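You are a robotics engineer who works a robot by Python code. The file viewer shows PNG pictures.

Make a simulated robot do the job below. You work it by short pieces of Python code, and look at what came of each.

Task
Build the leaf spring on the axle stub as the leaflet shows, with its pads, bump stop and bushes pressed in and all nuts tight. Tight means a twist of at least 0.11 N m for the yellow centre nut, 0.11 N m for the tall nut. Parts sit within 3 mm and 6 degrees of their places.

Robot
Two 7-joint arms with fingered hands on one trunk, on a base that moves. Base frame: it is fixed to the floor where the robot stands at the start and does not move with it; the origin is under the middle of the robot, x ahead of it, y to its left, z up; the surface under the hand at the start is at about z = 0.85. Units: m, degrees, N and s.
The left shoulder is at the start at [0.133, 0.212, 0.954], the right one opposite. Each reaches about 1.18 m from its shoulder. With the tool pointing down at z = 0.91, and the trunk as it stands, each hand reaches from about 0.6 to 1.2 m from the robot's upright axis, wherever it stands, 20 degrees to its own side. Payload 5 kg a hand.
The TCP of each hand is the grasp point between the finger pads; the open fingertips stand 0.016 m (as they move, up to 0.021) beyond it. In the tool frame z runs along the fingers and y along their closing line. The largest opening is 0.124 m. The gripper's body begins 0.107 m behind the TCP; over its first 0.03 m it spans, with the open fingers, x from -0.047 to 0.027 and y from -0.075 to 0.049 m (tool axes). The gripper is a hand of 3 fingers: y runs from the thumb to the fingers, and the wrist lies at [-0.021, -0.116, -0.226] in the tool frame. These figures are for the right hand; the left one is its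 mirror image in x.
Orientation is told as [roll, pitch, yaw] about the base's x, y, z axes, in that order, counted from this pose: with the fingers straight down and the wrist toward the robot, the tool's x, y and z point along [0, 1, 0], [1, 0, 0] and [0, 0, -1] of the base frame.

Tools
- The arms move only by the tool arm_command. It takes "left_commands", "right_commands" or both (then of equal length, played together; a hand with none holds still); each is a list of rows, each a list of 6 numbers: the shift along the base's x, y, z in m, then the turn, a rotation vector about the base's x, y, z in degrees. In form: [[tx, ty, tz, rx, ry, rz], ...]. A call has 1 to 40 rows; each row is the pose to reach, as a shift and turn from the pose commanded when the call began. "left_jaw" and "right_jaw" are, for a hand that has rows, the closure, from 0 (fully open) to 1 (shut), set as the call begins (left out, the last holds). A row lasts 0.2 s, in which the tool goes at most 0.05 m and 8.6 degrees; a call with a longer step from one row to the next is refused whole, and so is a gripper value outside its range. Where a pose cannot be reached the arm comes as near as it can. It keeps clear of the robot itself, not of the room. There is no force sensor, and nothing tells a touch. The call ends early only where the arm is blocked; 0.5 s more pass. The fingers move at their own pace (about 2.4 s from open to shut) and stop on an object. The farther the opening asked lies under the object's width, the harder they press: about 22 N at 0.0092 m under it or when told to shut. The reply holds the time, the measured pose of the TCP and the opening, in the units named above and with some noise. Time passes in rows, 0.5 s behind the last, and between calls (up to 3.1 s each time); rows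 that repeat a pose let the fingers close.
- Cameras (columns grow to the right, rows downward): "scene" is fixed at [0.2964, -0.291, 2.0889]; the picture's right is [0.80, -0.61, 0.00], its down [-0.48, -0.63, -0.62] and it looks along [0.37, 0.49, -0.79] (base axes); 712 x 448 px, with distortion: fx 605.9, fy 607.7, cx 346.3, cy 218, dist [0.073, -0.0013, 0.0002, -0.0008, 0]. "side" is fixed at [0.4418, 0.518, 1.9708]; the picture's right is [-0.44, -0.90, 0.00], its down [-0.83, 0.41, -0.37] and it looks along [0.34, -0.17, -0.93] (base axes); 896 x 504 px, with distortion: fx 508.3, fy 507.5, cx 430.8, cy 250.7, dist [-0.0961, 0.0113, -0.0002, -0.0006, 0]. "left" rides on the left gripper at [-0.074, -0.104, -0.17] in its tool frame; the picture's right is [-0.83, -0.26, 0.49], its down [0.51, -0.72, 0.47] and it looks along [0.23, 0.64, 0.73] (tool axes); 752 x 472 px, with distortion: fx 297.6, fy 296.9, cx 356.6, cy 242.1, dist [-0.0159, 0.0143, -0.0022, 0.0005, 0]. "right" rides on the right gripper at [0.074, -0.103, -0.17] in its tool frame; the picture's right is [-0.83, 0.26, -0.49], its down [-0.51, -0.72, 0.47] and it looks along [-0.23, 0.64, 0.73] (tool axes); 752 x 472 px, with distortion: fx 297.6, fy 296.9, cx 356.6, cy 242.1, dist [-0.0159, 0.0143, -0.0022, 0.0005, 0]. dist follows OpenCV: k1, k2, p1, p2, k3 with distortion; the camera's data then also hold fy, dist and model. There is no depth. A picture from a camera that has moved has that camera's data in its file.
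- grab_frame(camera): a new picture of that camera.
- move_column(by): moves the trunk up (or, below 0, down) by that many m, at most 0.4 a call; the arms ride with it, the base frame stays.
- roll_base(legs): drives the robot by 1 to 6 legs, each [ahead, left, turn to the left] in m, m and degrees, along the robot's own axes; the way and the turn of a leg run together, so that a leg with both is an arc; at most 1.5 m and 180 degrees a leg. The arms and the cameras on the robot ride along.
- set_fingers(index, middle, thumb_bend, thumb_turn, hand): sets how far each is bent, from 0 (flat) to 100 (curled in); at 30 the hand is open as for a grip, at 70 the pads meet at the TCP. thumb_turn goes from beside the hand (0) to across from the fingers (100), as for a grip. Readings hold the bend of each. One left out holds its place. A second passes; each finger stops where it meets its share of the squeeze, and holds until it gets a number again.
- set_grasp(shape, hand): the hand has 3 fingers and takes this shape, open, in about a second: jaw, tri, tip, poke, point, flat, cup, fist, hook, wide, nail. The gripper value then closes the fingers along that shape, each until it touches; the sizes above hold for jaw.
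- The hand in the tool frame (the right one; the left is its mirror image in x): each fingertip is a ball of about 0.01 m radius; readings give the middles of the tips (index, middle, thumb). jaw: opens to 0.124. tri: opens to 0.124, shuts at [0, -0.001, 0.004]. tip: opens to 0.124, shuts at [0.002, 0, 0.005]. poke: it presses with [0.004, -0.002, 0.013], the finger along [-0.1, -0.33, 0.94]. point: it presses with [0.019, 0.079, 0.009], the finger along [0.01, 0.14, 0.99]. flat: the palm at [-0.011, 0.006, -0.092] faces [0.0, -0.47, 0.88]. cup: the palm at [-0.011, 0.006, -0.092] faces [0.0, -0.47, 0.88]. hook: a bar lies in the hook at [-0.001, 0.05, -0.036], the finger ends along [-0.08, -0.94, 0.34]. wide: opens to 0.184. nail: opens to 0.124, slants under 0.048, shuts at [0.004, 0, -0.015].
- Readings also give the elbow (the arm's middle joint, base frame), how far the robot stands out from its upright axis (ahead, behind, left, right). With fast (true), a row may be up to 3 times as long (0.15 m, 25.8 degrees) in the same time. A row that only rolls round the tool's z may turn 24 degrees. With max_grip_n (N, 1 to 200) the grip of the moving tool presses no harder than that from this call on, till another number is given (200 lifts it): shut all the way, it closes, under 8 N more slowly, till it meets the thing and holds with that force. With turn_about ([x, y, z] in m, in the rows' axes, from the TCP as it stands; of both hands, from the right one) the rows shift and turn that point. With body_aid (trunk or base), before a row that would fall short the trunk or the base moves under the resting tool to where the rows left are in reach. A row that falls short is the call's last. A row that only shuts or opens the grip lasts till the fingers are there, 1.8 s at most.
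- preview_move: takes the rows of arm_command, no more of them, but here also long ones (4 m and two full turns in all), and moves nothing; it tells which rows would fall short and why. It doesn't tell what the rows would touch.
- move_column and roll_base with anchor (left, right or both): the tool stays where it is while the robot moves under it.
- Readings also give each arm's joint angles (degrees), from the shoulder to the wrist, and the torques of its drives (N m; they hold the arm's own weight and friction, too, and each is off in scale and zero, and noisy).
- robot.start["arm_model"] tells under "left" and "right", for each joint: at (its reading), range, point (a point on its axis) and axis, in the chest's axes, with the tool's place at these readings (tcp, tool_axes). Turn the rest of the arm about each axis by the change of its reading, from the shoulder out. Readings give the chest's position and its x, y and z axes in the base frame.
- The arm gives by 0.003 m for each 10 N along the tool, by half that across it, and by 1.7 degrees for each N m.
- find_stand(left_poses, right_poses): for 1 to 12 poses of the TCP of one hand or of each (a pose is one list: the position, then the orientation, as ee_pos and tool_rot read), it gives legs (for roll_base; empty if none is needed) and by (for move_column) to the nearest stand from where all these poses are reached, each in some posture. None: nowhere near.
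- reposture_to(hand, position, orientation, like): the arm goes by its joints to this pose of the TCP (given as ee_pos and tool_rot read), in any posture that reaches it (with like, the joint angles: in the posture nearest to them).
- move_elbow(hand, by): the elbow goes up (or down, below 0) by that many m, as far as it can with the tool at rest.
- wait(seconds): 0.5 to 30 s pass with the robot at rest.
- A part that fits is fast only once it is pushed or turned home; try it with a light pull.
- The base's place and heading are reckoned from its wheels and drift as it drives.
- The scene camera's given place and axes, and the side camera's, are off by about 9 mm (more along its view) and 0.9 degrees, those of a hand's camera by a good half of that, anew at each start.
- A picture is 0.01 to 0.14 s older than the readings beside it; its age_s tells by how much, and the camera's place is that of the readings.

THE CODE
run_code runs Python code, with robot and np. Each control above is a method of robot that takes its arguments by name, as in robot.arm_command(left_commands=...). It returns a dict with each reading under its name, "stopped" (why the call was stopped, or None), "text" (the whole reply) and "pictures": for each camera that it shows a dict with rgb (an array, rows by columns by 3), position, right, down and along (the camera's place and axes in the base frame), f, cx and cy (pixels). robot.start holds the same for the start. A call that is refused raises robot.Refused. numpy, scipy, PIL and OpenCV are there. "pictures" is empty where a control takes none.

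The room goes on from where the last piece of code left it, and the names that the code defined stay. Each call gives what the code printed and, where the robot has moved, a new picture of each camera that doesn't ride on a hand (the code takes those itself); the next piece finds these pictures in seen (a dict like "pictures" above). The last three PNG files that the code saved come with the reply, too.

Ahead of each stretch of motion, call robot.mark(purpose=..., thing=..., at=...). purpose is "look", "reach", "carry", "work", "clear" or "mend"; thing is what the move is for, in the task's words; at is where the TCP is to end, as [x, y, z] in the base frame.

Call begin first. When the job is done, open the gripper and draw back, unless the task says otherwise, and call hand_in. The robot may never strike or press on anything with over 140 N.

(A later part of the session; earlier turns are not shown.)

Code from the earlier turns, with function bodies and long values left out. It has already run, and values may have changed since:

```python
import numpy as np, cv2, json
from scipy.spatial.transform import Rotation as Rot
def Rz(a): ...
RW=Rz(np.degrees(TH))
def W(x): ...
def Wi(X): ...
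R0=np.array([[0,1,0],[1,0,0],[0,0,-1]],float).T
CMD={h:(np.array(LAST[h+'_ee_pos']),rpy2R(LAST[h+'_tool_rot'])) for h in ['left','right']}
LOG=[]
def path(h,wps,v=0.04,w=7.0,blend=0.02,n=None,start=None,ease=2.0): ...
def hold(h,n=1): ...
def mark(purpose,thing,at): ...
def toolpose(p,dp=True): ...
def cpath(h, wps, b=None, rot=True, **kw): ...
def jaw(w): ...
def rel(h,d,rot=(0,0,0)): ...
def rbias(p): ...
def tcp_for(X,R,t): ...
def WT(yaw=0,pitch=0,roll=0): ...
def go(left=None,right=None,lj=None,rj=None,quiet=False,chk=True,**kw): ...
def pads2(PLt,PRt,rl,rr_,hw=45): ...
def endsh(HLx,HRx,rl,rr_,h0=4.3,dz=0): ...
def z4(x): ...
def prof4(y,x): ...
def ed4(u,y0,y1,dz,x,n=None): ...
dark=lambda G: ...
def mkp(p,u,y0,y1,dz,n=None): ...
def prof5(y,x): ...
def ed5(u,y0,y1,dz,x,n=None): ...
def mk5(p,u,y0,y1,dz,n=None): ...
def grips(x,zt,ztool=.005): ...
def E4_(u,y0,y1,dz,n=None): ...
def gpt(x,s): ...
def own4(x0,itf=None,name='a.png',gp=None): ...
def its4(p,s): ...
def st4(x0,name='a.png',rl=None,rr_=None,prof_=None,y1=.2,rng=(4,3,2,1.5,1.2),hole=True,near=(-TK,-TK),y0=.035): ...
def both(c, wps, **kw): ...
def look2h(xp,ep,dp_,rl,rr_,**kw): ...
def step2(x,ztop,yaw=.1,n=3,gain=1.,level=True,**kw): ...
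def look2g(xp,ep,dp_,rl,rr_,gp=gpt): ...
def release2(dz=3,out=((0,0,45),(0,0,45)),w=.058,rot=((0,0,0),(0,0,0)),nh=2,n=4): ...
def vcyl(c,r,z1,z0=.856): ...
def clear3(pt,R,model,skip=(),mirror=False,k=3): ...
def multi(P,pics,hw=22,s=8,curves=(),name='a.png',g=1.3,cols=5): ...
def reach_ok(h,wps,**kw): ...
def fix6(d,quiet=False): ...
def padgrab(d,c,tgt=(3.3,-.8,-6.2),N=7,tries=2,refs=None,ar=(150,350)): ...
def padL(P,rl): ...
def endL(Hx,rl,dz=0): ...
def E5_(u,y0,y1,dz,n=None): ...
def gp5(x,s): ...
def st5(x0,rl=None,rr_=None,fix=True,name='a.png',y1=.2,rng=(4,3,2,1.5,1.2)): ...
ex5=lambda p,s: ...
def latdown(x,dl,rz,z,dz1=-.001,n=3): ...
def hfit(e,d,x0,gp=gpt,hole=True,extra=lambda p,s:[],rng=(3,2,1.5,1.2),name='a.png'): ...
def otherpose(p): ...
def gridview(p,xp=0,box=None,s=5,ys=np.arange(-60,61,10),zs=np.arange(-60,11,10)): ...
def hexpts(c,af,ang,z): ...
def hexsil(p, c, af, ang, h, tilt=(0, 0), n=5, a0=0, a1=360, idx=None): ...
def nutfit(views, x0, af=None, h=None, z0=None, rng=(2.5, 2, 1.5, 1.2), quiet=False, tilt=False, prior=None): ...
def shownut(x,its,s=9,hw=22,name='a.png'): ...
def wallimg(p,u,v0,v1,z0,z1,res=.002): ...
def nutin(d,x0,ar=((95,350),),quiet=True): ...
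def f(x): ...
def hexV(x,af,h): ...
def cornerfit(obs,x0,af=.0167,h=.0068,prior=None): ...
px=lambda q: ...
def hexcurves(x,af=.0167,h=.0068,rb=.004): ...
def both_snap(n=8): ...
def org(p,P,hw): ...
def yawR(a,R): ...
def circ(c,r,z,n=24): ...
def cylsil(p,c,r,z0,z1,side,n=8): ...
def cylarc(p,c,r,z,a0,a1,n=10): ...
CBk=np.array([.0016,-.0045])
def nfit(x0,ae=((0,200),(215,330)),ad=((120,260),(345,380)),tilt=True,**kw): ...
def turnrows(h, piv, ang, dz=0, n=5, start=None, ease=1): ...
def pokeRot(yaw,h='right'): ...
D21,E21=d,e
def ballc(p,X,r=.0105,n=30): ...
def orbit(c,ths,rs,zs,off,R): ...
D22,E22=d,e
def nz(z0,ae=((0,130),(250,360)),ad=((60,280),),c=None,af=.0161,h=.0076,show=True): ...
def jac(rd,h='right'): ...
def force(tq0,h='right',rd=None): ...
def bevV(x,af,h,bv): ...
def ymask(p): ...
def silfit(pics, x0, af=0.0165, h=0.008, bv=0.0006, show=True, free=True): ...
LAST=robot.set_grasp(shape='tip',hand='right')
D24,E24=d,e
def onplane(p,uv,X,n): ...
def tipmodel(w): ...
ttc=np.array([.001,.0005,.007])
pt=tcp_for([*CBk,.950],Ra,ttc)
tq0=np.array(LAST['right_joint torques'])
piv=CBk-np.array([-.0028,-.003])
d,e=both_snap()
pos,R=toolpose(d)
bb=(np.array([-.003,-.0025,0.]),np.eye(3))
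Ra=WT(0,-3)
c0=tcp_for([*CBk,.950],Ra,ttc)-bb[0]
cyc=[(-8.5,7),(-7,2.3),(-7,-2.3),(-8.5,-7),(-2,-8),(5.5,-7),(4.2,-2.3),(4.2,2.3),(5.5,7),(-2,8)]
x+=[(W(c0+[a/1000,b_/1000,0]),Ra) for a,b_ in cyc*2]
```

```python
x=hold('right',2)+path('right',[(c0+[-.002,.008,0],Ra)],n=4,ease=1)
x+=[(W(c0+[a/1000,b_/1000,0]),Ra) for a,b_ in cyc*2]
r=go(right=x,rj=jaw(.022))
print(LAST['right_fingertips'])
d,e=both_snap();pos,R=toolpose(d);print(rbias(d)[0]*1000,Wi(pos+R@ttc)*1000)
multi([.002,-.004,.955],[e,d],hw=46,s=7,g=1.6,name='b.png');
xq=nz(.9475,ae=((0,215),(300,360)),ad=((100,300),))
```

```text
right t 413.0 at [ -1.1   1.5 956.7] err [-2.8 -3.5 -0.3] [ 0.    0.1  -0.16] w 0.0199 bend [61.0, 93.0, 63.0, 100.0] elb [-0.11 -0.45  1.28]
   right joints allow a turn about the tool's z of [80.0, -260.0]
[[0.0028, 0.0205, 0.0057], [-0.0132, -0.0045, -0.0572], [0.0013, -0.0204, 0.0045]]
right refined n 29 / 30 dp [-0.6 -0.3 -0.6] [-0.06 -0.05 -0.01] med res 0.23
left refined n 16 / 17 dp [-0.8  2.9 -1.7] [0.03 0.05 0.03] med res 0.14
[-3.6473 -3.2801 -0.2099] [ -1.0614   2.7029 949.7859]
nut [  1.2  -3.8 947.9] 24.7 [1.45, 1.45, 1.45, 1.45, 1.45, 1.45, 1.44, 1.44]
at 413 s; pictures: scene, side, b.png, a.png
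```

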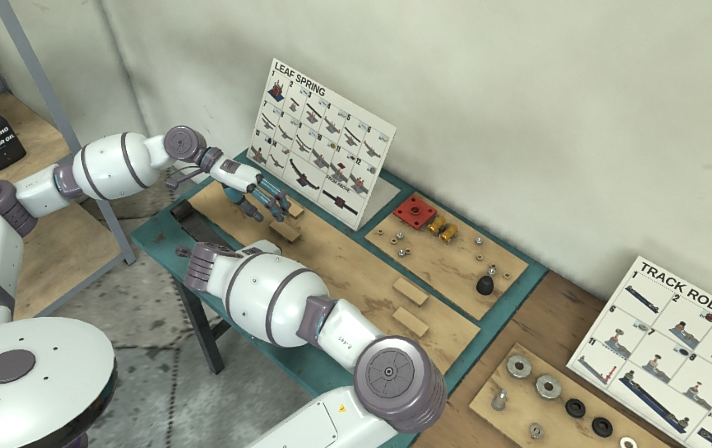

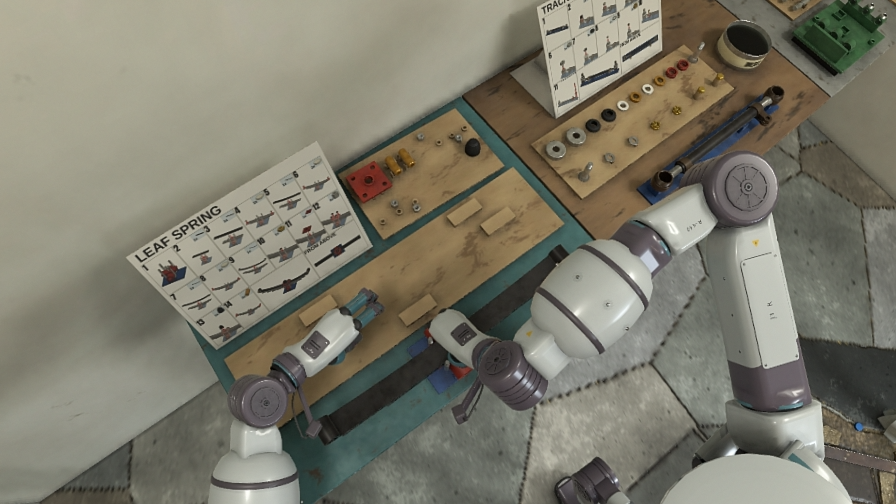

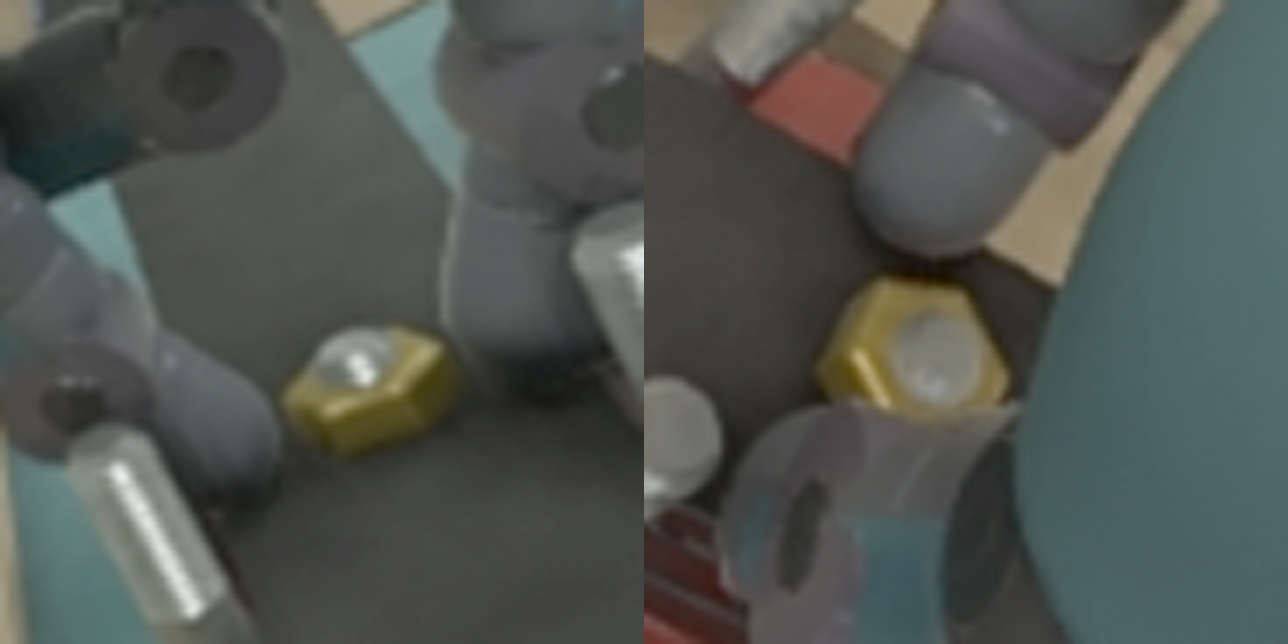

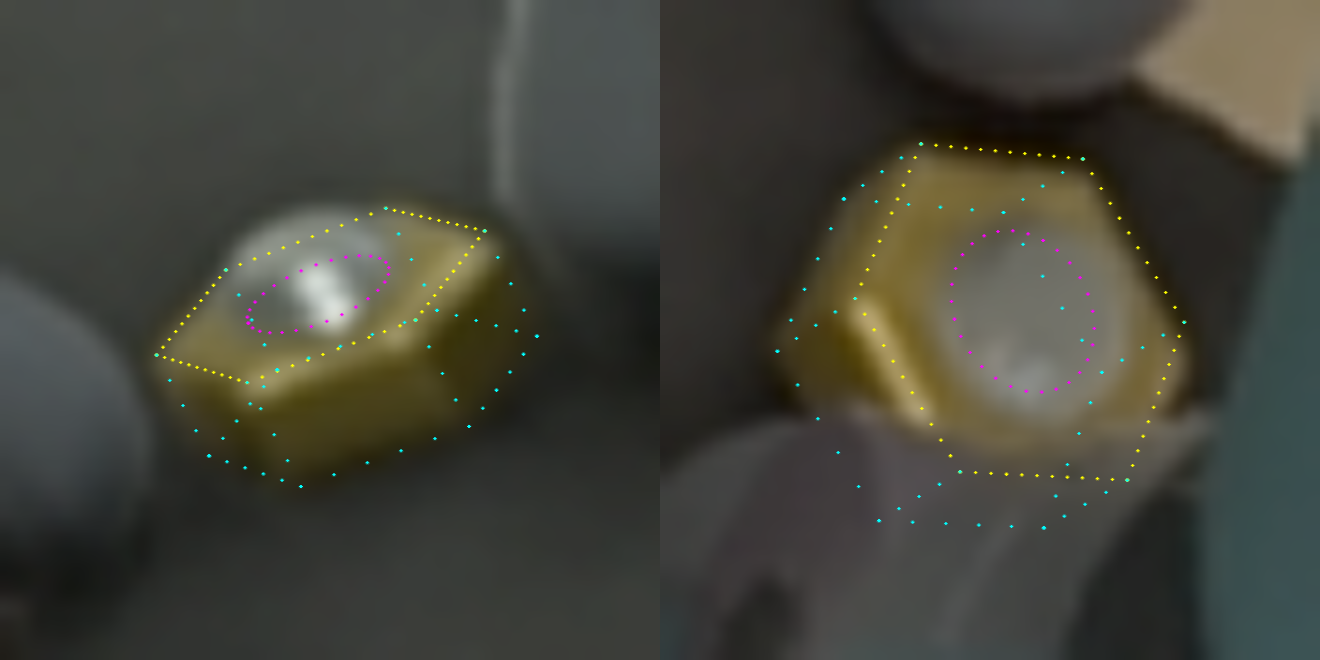

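```python
D26,E26=d,e
bb=(np.array([-.0032,-.003,0.]),np.eye(3))
Ra=WT(17,-3);c1=tcp_for([*CBk,.9465],Ra,ttc)-bb[0]
r=go(right=path('right',[(c1+[0,0,.002],Ra),(c1,Ra)],n=4,ease=1,blend=0))
tq0=np.array(LAST['right_joint torques'])
x=path('right',[rel('right',[0,0,-3.5])],n=3,ease=.5)
r=go(right=x,rj=1,max_grip_n=20)
tq1=np.array(LAST['right_joint torques']);print(np.round(tq1-tq0,2),LAST['right_fingertips'],force(np.array(D26['rd']['right_joint torques'])))
d,e=both_snap();pos,R=toolpose(d);print(rbias(d)[0]*1000,Wi(pos+R@ttc)*1000)
multi([.002,-.004,.955],[e,d],hw=46,s=7,g=1.6,name='b.png');
```

```text
right t 414.3 at [  0.4  -4.  956.2] err [-3.9 -1.3  2.7] [ 0.23  0.28 -0.24] w 0.0229 bend [60.0, 93.0, 63.0, 99.0] elb [-0.13 -0.49  1.26]
   right joints allow a turn about the tool's z of [110.0, -240.0]
right t 415.4 at [  0.6  -3.8 956. ] err [-3.7 -1.1  6. ] [ 0.32  0.31 -0.44] w 0.0217 bend [61.0, 98.0, 63.0, 99.0] elb [-0.13 -0.5   1.26]
   right joints allow a turn about the tool's z of [110.0, -240.0]
[-3.69 -1.78 -3.15  2.44  0.84 -0.26 -0.12] [[0.002, 0.0219, 0.0061], [-0.014, -0.0044, -0.0662], [0.0068, -0.0227, 0.0034]] [ -0.1  -7.4 -10.6]
right refined n 32 / 32 dp [-0.3 -1.4 -1.3] [-0.09 -0.    0.15] med res 0.35
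left refined n 49 / 50 dp [-0.   0.8 -0.2] [0.02 0.04 0.  ] med res 0.07
[-4.0515 -0.3759  5.844 ] [  0.7231  -1.8465 948.8473]
at 415 s; pictures: scene, side, b.png
```

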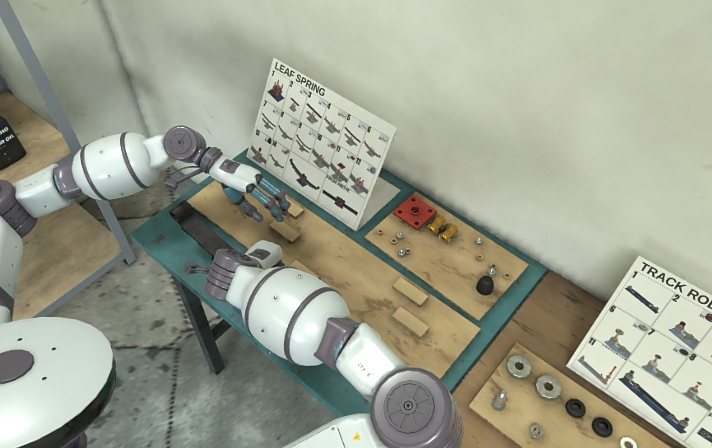

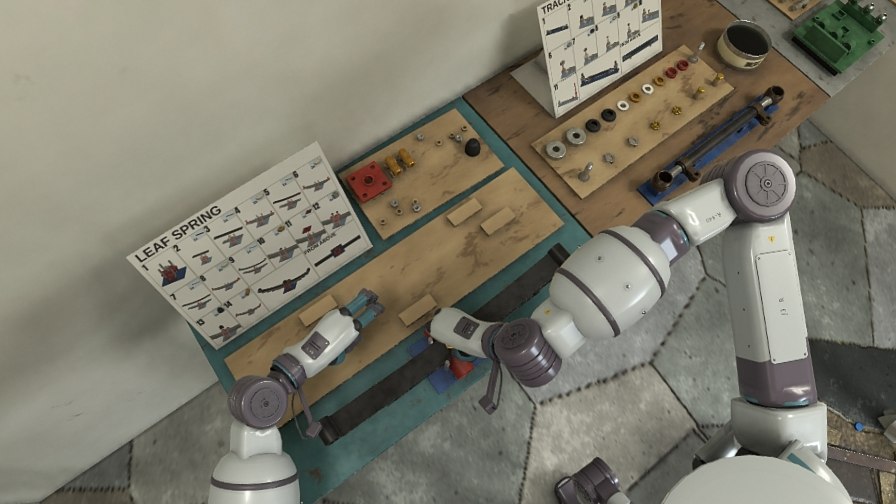

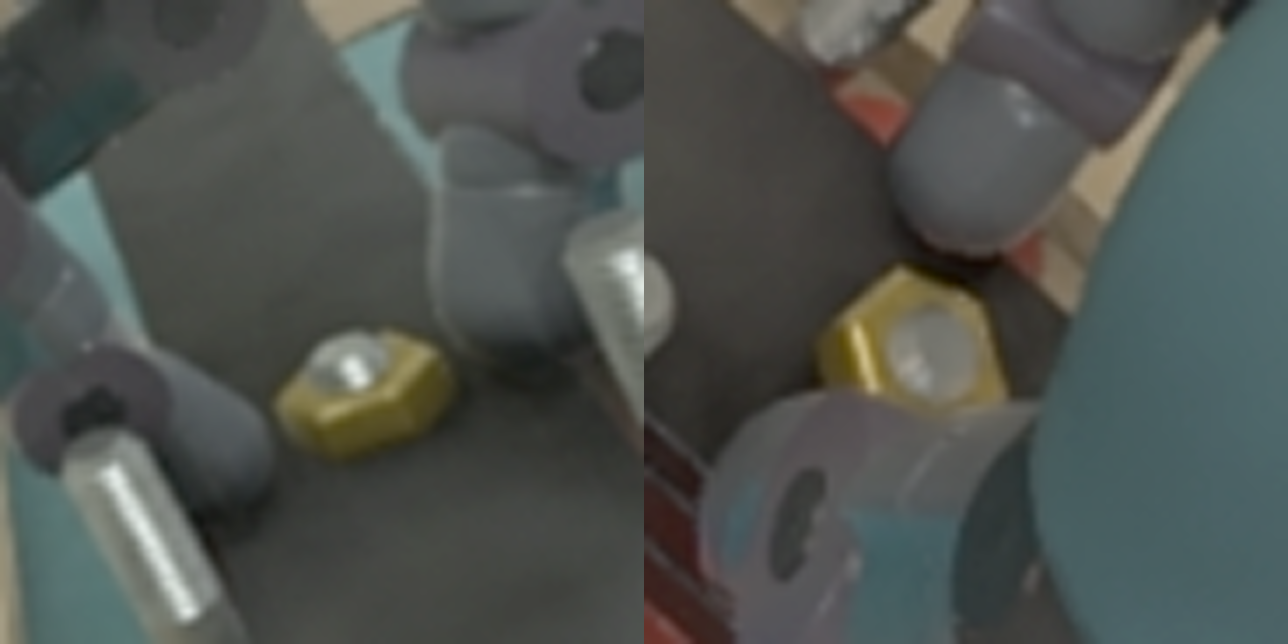

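```python
mark('mend','yellow centre nut',Wi(CMD['right'][0]))
x=path('right',[rel('right',[0,0,8])],n=2,ease=.5);x+=[x[-1]]*3
r=go(right=x,rj=1,max_grip_n=8)
print(LAST['right_fingertips'],force(np.array(D26['rd']['right_joint torques'])))
d,e=both_snap();pos,R=toolpose(d);print(rbias(d)[0]*1000,Wi(pos+R@ttc)*1000)
multi([.002,-.004,.955],[e,d],hw=46,s=7,g=1.6,name='b.png');
```

```text
right t 416.5 at [  1.8  -3.4 956.7] err [-2.5 -0.7 -1.3] [ 0.1   0.34 -0.45] w 0.0223 bend [61.0, 100.0, 63.0, 99.0] elb [-0.13 -0.5   1.26]
   right joints allow a turn about the tool's z of [110.0, -240.0]
[[0.0014, 0.0205, 0.0047], [-0.014, -0.003, -0.0708], [0.0067, -0.0219, 0.0045]] [-1.1 -7.8  5. ]
right refined n 32 / 32 dp [-0.4 -0.1 -1.4] [-0.09  0.02  0.18] med res 0.37
left refined n 52 / 54 dp [ 0.3  1.3 -1.7] [ 0.    0.09 -0.03] med res 0.08
[-3.4338 -1.6981 -1.7298] [  1.3391  -3.1888 949.2697]
at 417 s; pictures: scene, side, b.png
```

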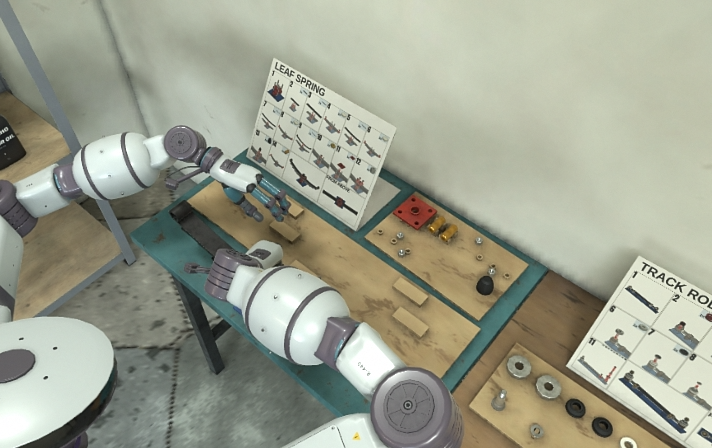

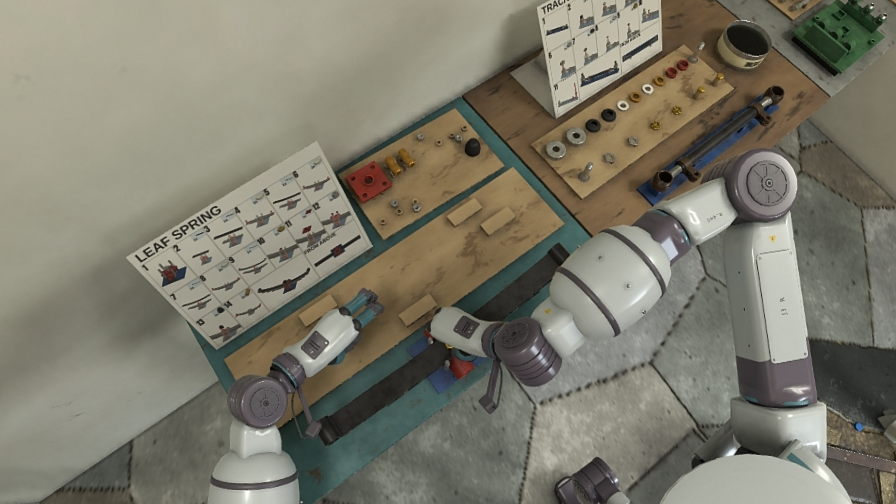

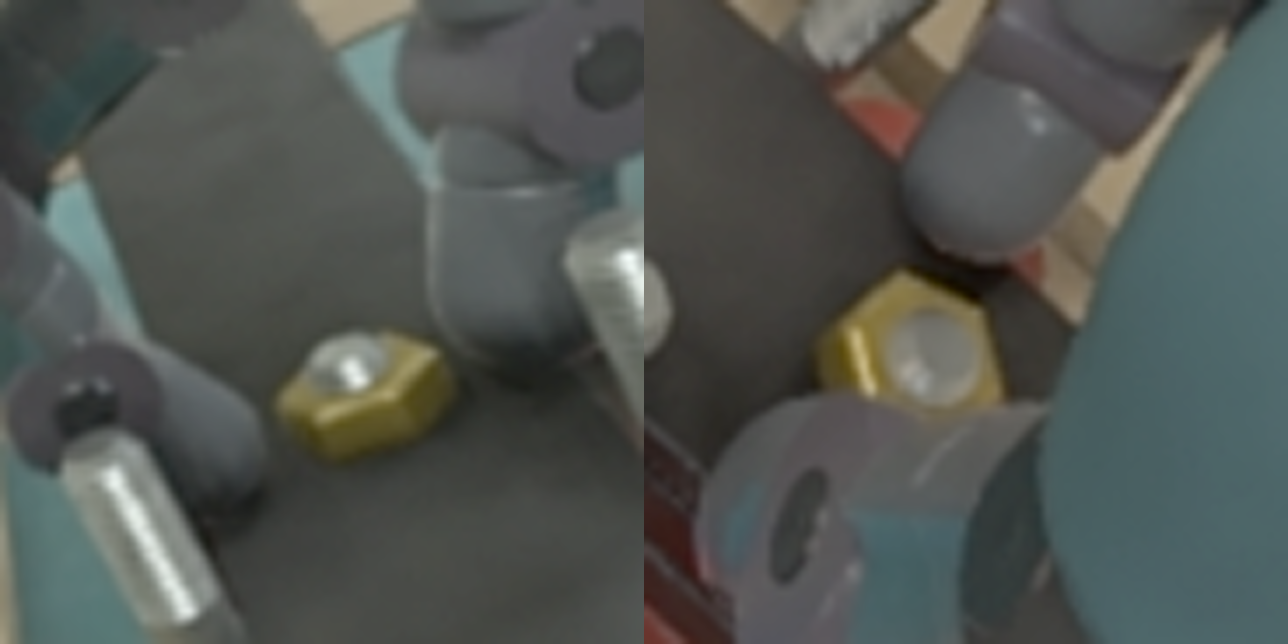

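```python
r=go(right=hold('right',1)+path('right',[rel('right',[0,0,3.5])],n=1,ease=.5),rj=jaw(.026))
print(LAST['right_fingertips'])
r=go(right=hold('right',1),rj=jaw(.0185))
print(LAST['right_fingertips'])
d,e=both_snap();pos,R=toolpose(d);print(rbias(d)[0]*1000,Wi(pos+R@ttc)*1000)
tqF=np.array(LAST['right_joint torques'])
multi([.002,-.004,.955],[e,d],hw=46,s=7,g=1.8,name='b.png');
```

```text
right t 417.6 at [  3.2  -6.4 962.1] err [-1.1 -3.7  0.6] [-0.03  0.1  -0.16] w 0.0238 bend [60.0, 95.0, 62.0, 100.0] elb [-0.13 -0.5   1.27]
   right joints allow a turn about the tool's z of [110.0, -240.0]
[[0.0016, 0.0235, 0.006], [-0.0125, -0.0041, -0.0601], [-0.001, -0.0241, 0.0037]]
right t 418.5 at [  3.   -6.5 962.3] err [-1.3 -3.8  0.8] [-0.12  0.07 -0.16] w 0.0205 bend [66.0, 94.0, 63.0, 100.0] elb [-0.13 -0.5   1.27]
   right joints allow a turn about the tool's z of [110.0, -240.0]
[[0.0024, 0.016, 0.0038], [-0.0128, -0.0035, -0.0583], [0.0006, -0.0189, 0.0029]]
right refined n 30 / 31 dp [-0.1 -1.6 -0.8] [-0.03 -0.    0.04] med res 0.41
left refined n 34 / 35 dp [ 0.8  2.7 -1.5] [-0.    0.08 -0.01] med res 0.08
[-2.0199 -3.3021 -0.572 ] [  2.7652  -4.8227 953.9233]
at 418 s; pictures: scene, side, b.png
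```

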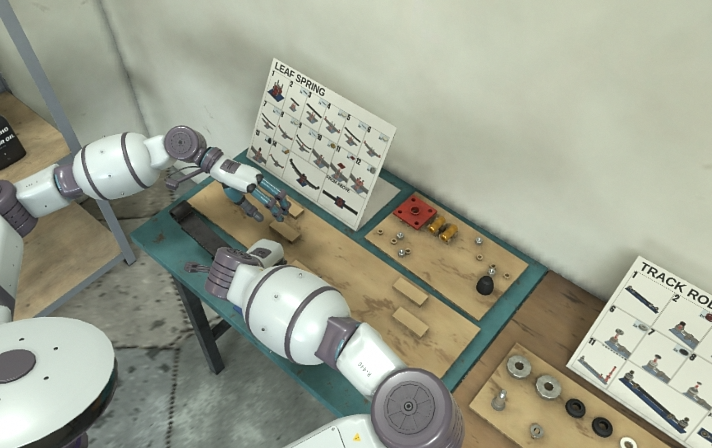

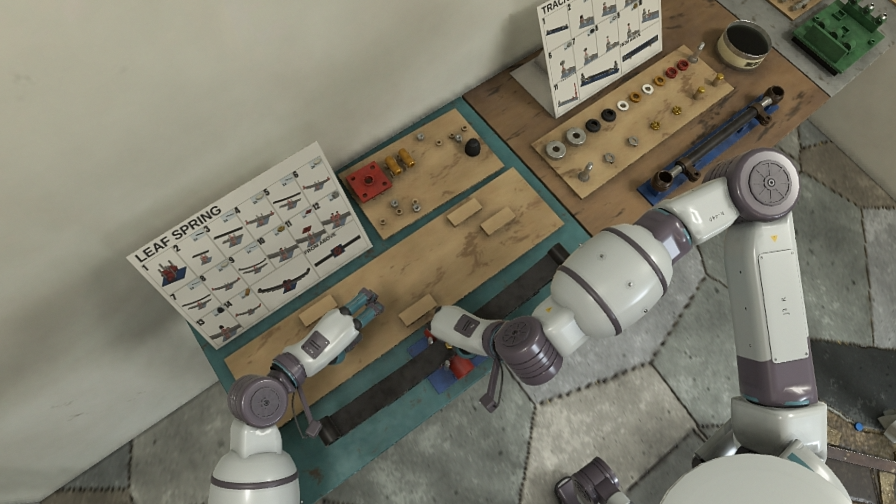

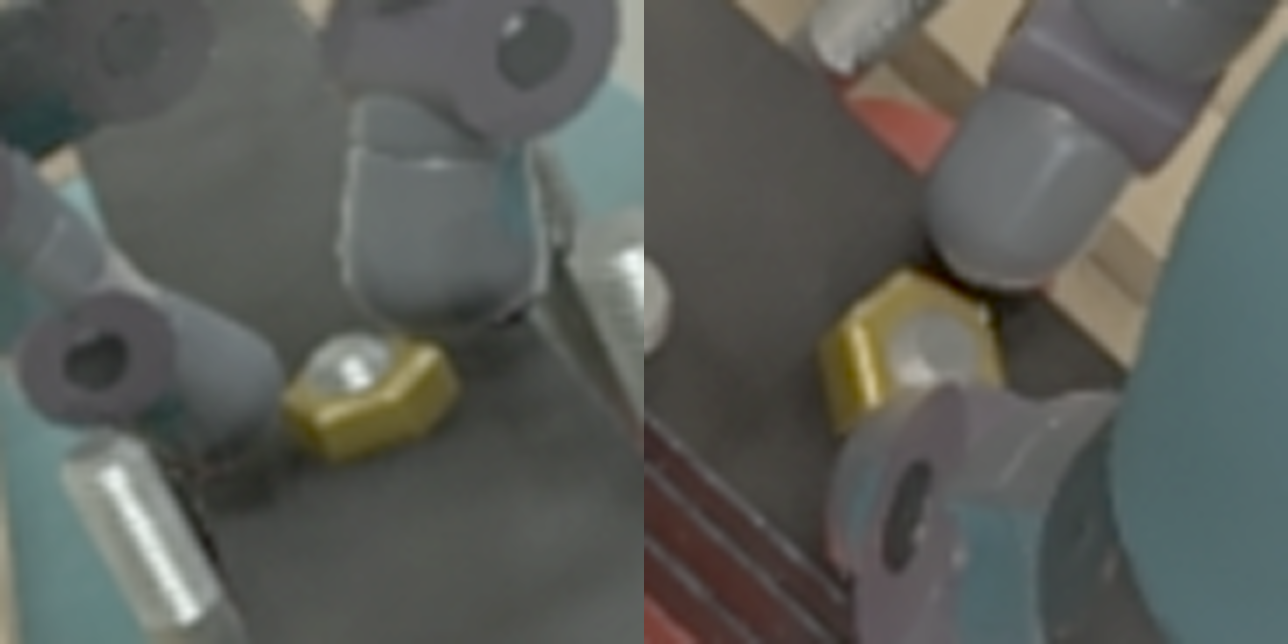

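```python
mark('work','yellow centre nut',Wi(CMD['right'][0]))
r=go(right=path('right',[rel('right',[-.8,.3,-9])],n=3,ease=1),max_grip_n=20,quiet=True)
r=go(right=path('right',[rel('right',[0,0,-3])],n=2,ease=.5),rj=1,max_grip_n=20)
tq1=np.array(LAST['right_joint torques']);print(np.round(tq1-tqF,2),LAST['right_fingertips'],force(tqF))
d,e=both_snap();pos,R=toolpose(d);print(rbias(d)[0]*1000,Wi(pos+R@ttc)*1000)
multi([.002,-.004,.955],[e,d],hw=46,s=7,g=1.8,name='b.png');
```

```text
right t 420.3 at [ -1.5  -4.  959.3] err [-4.9 -1.5  9.8] [-0.18  0.57 -0.06] w 0.0123 bend [63.0, 93.0, 67.0, 100.0] elb [-0.13 -0.49  1.27]
   right joints allow a turn about the tool's z of [110.0, -240.0]
[-9.3  -2.39 -9.97  0.78  0.81 -0.42 -0.2 ] [[0.0022, 0.0184, 0.0056], [-0.013, -0.0037, -0.0575], [-0.0013, -0.0176, 0.0037]] [  6.3   2.3 -20.7]
right refined n 31 / 31 dp [-0.3 -0.9 -0.7] [-0.02 -0.01  0.15] med res 0.32
left refined n 34 / 35 dp [ 0.1  3.5 -0.5] [ 0.08  0.06 -0.01] med res 0.09
[-5.1948 -2.3499  9.3158] [ -1.2615  -3.5691 951.8077]
at 420 s; pictures: scene, side, b.png
```

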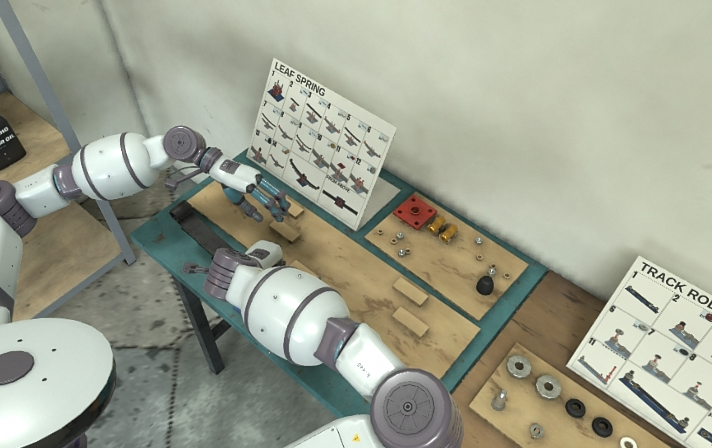

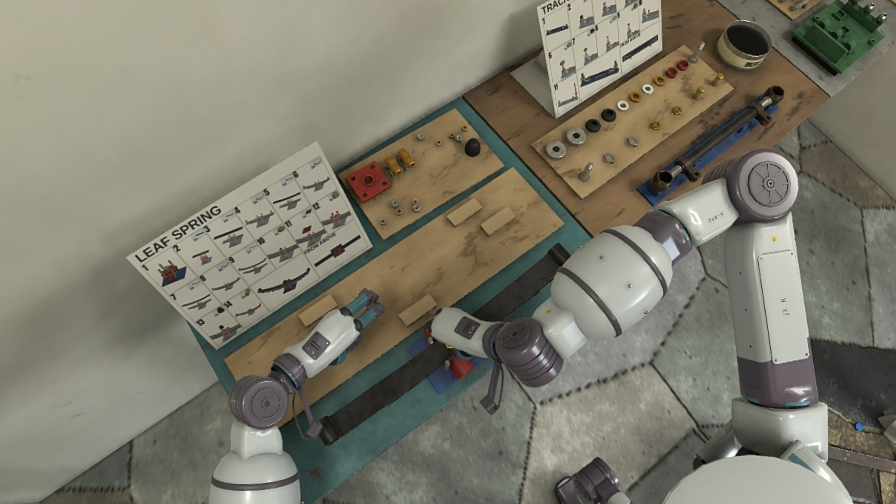

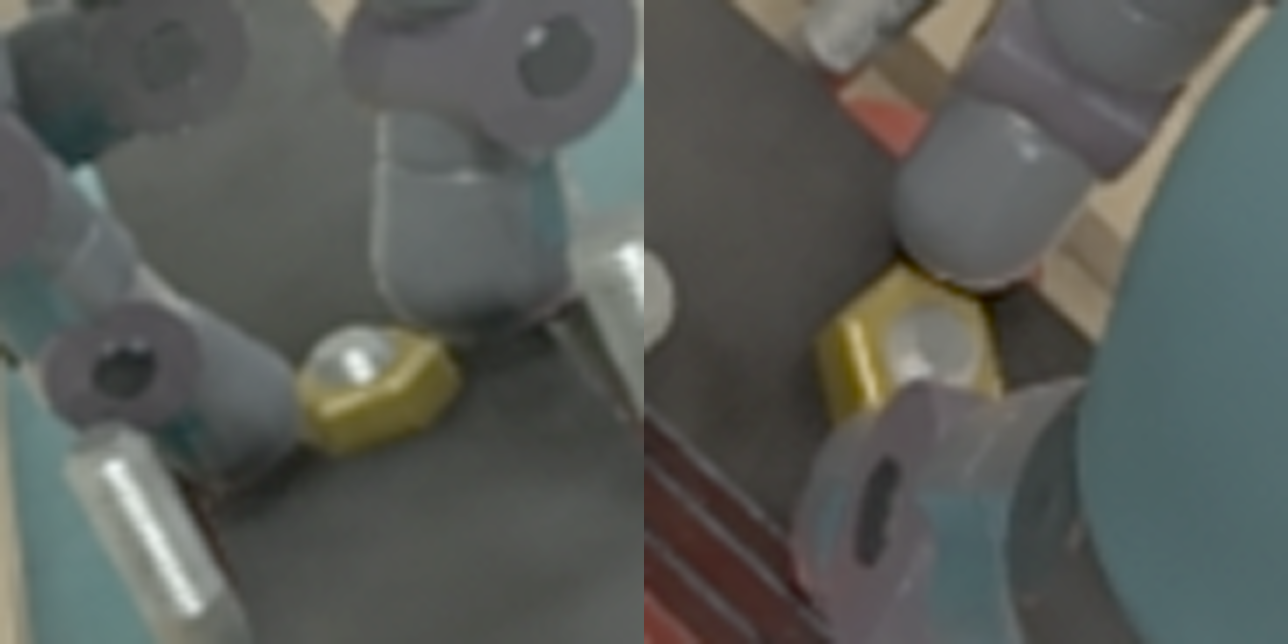

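```python
D27,E27=d,e
xq=nz(.9475,ae=((0,130),(320,360)),ad=((120,260),),show=False)
x=path('right',[rel('right',[2.5,-.5,0])],n=1,ease=.5)
piv=CBk-np.array([-.0052,-.0025])
x+=turnrows('right',piv,-37,0,n=7,start=x[-1])
r=go(right=x,rj=1,max_grip_n=20)
print(np.round(np.array(LAST['right_joint torques'])-tq1,2),LAST['right_fingertips'])
d,e=both_snap();pos,R=toolpose(d);print(rbias(d)[0]*1000,Wi(pos+R@ttc)*1000)
multi([.002,-.004,.955],[e,d],hw=46,s=7,g=1.8,name='b.png');
xq=nz(.9475,ae=((0,130),(320,360)),ad=((120,260),))
```

```text
nut [  0.7  -3.3 948.9] 20.8 [1.59, 1.59, 1.57, 1.57, 1.57, 1.57, 1.57, 1.57]
right t 422.4 at [  2.5  -4.8 957. ] err [-3.1 -2.5  7.5] [ 0.38 -0.14  0.36] w 0.013 bend [69.0, 97.0, 67.0, 100.0] elb [-0.1  -0.41  1.28]
   right joints allow a turn about the tool's z of [60.0, -280.0]
[1.36 2.68 2.64 0.91 0.76 0.37 0.11] [[0.0035, 0.0121, 0.0038], [-0.0125, -0.0036, -0.064], [-0.0066, -0.0198, 0.0032]]
right refined n 50 / 55 dp [ 1.1 -1.  -0.9] [ 0.05 -0.11  0.14] med res 0.26
left refined n 45 / 46 dp [ 0.2  2.1 -1.1] [ 0.1  -0.02 -0.06] med res 0.08
[-3.5555 -1.7388  6.4275] [  3.2076  -3.265  948.9364]
nut [  0.7  -3.  949.2] 17.7 [1.38, 1.37, 1.37, 1.37, 1.37, 1.36, 1.36, 1.36]
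at 422 s; pictures: scene, side, b.png, a.png
```

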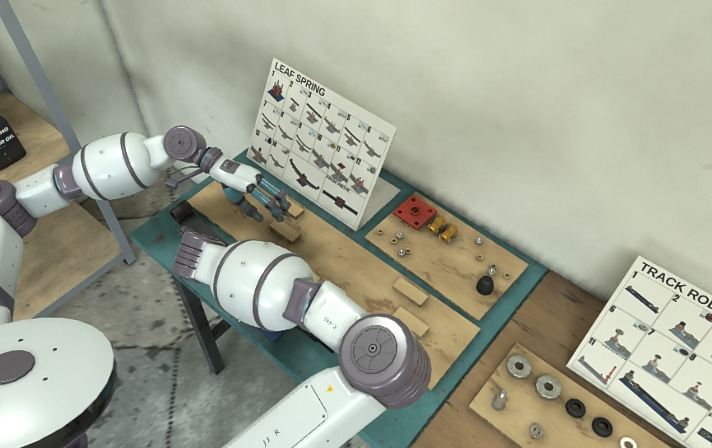

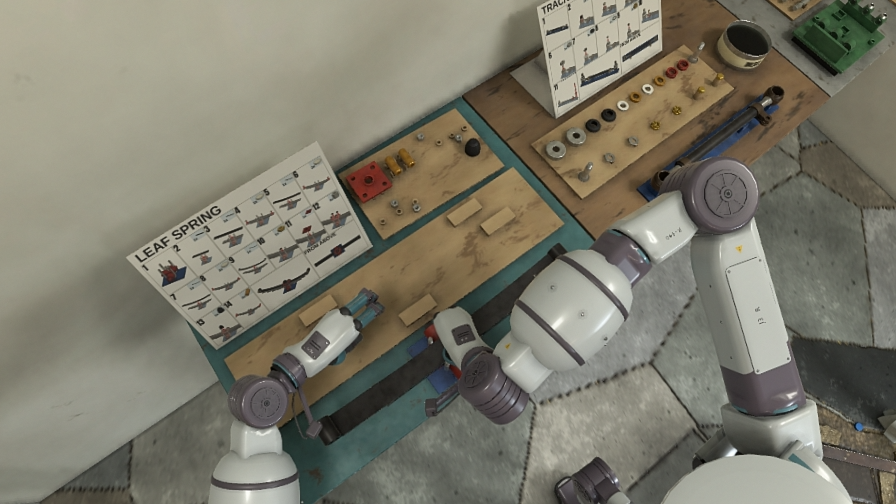

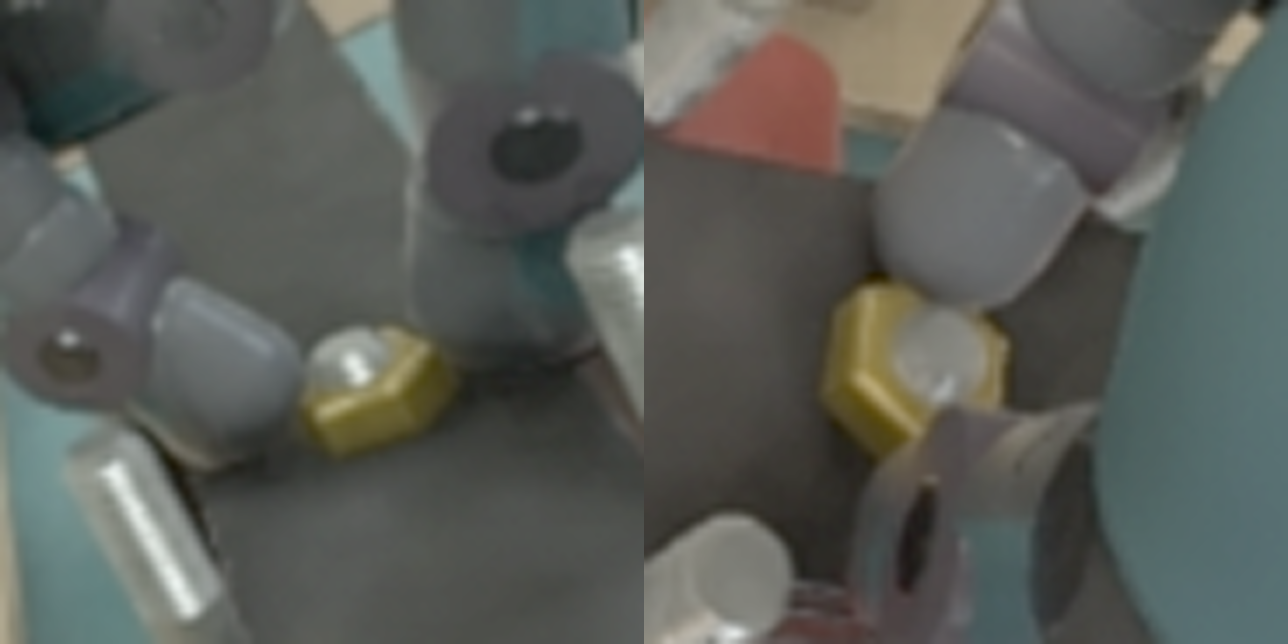

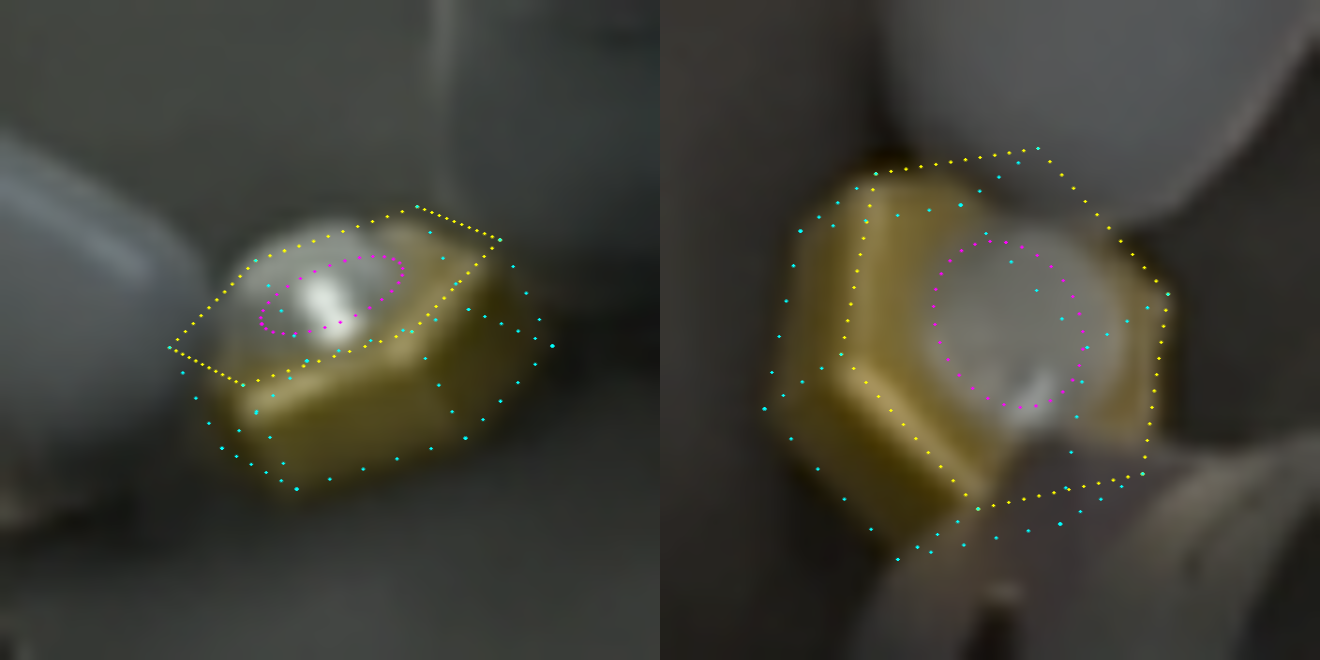

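```python
D28,E28=d,e
def pokeRot2(yaw,lean,h='right'):
    R=pokeRot(yaw,h);ax=RW@Rz(yaw)@np.array([0,1.,0]);return Rot.from_rotvec(-np.radians(lean)*ax).as_matrix()@R
Rq=pokeRot2(14,5);print(np.round(np.degrees(Rot.from_matrix(RW.T@Rq@R0.T).as_euler('xyz')),1))
nv=lambda a:np.array([np.cos(np.radians(a)),np.sin(np.radians(a)),0])
CB3=np.r_[CBk,0]
bb=(np.array([-.0034,-.0032,-.001]),np.eye(3))
tball=np.array([.0049,.0027,.005])
stq=tcp_for(CB3+.022*nv(18)+[0,0,.995],Rq,tball)-bb[0]
mark('reach','yellow centre nut',tcp_for(CB3+.022*nv(18)+[0,0,.949],Rq,tball))
x=path('right',[rel('right',[0,0,10])],n=2,ease=.5)
x+=path('right',[rel('right',[0,0,35])],n=2,ease=.5,start=x[-1])
x+=path('right',[(stq,Rq)],start=x[-1],ease=1,w=8)
r=go(right=x,rj=jaw(.02))
LAST=robot.set_grasp(shape='poke',hand='right')
r=go(right=path('right',[(stq+[0,0,-.042],Rq)],n=6,ease=1.5),rj=1,max_grip_n=200)
tqF=np.array(LAST['right_joint torques']);print(LAST['right_fingertips'],LAST['right_joint angles'])
d,e=both_snap();pos,R=toolpose(d);print(Wi(pos+R@tball)*1000,rbias(d)[0]*1000)
multi([.012,-.004,.955],[e,d],hw=40,s=8,g=1.8,curves=lambda p:[ballc(p,pos+R@tball,.0086)],name='b.png');
xq=nz(.9475,ae=((0,215),(300,360)),ad=((60,330),))
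```

```text
[  6.3 -24.2  11.9]
right t 425.0 at [ 21.2  -2.1 998.4] err [-1.6 -1.4 -0.5] [ 0.    0.14 -0.18] w 0.0187 bend [62.0, 93.0, 64.0, 100.0] elb [-0.14 -0.52  1.26]
   right joints allow a turn about the tool's z of [80.0, -60.0]
right t 428.3 at [ 20.   -3.5 957.9] err [-2.9 -2.8  1. ] [ 0.    0.14 -0.28] w 0.0002 bend [72.0, 93.0, 100.0, 84.0] elb [-0.13 -0.51  1.24]
   right joints allow a turn about the tool's z of [80.0, -70.0]
[[0.0057, -0.0056, 0.001], [-0.013, -0.0036, -0.0574], [0.0224, 0.0046, -0.0433]] [145.3, 33.8, -109.3, 136.7, 32.0, -74.9, 108.4]
right refined n 21 / 21 dp [-1.6  0.7 -3.1] [-0.12 -0.22  0.07] med res 0.21
left refined n 51 / 52 dp [ 0.7  1.7 -1.9] [-0.02  0.05  0.04] med res 0.1
[ 22.43     3.5853 954.0732] [-3.5242 -1.8941  0.0807]
nut [  0.8  -3.2 946.7] 23.9 [0.93, 0.91, 0.88, 0.88, 0.86, 0.86, 0.85, 0.85]
at 428 s; pictures: scene, side, b.png, a.png
```

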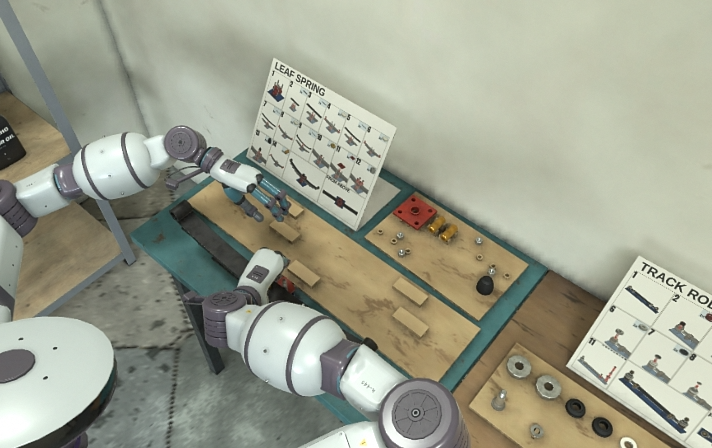

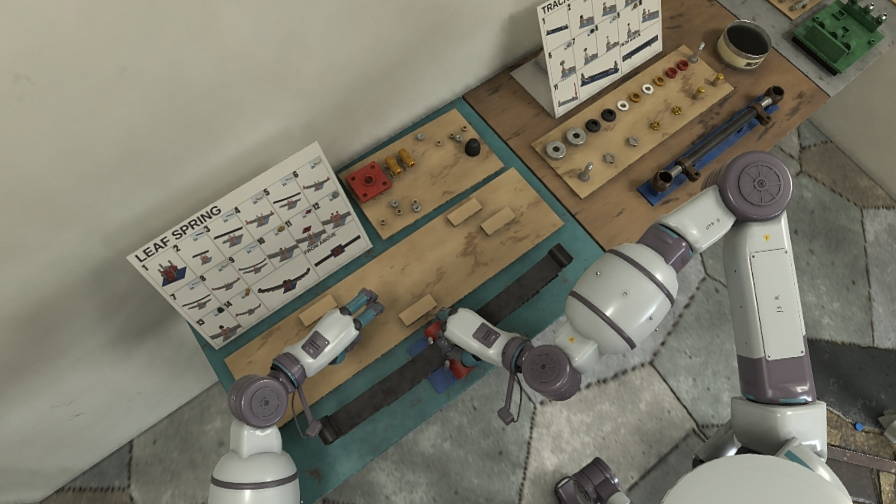

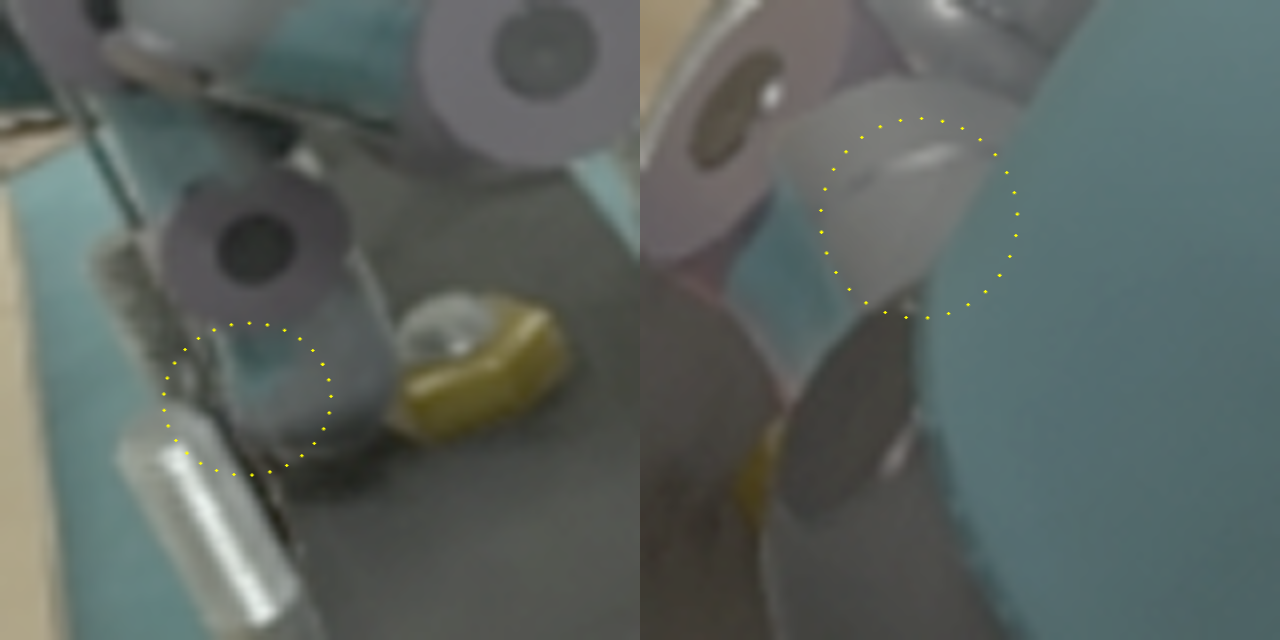

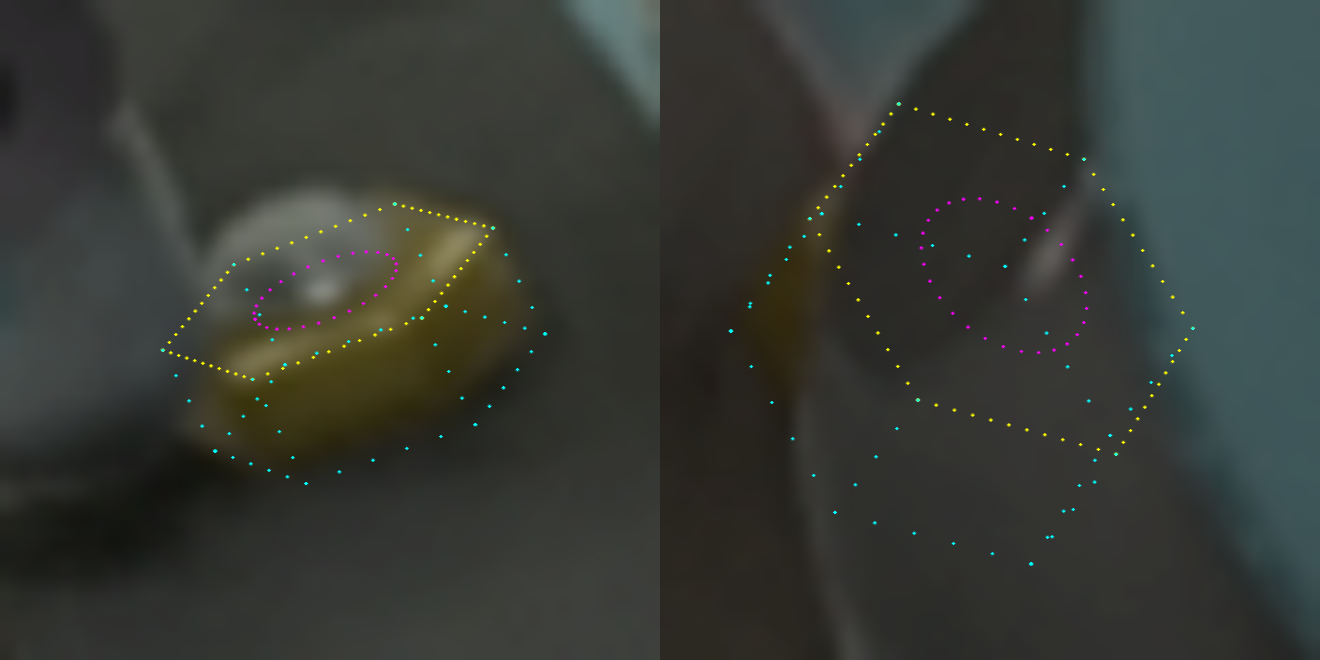

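```python
d,e=both_snap();pos,R=toolpose(d)
multi([.002,-.004,.99],[e,d],hw=80,s=4,g=1.8,curves=lambda p:[ballc(p,pos+R@np.array(LAST['right_fingertips'][i]),.009) for i in range(3)],name='a.png');
multi([.002,-.004,.99],[E22,D22],hw=80,s=4,g=1.8,name='b.png');
print(force(np.array(D21['rd']['right_joint torques'])),LAST['right_joint torques'],LOG[-2][1]['right_joint torques'])
```

```text
right refined n 21 / 21 dp [-1.6  0.7 -3.1] [-0.12 -0.23  0.07] med res 0.22
left refined n 50 / 51 dp [ 0.7  1.7 -1.9] [-0.02  0.06  0.04] med res 0.1
[-3.1 -2.6 -3. ] [27.68, 0.33, 15.31, -5.93, -0.63, -0.38, -0.41] [29.98, 1.47, 17.82, -8.74, -1.57, -0.44, -0.29]
at 428 s; pictures: a.png, b.png
```

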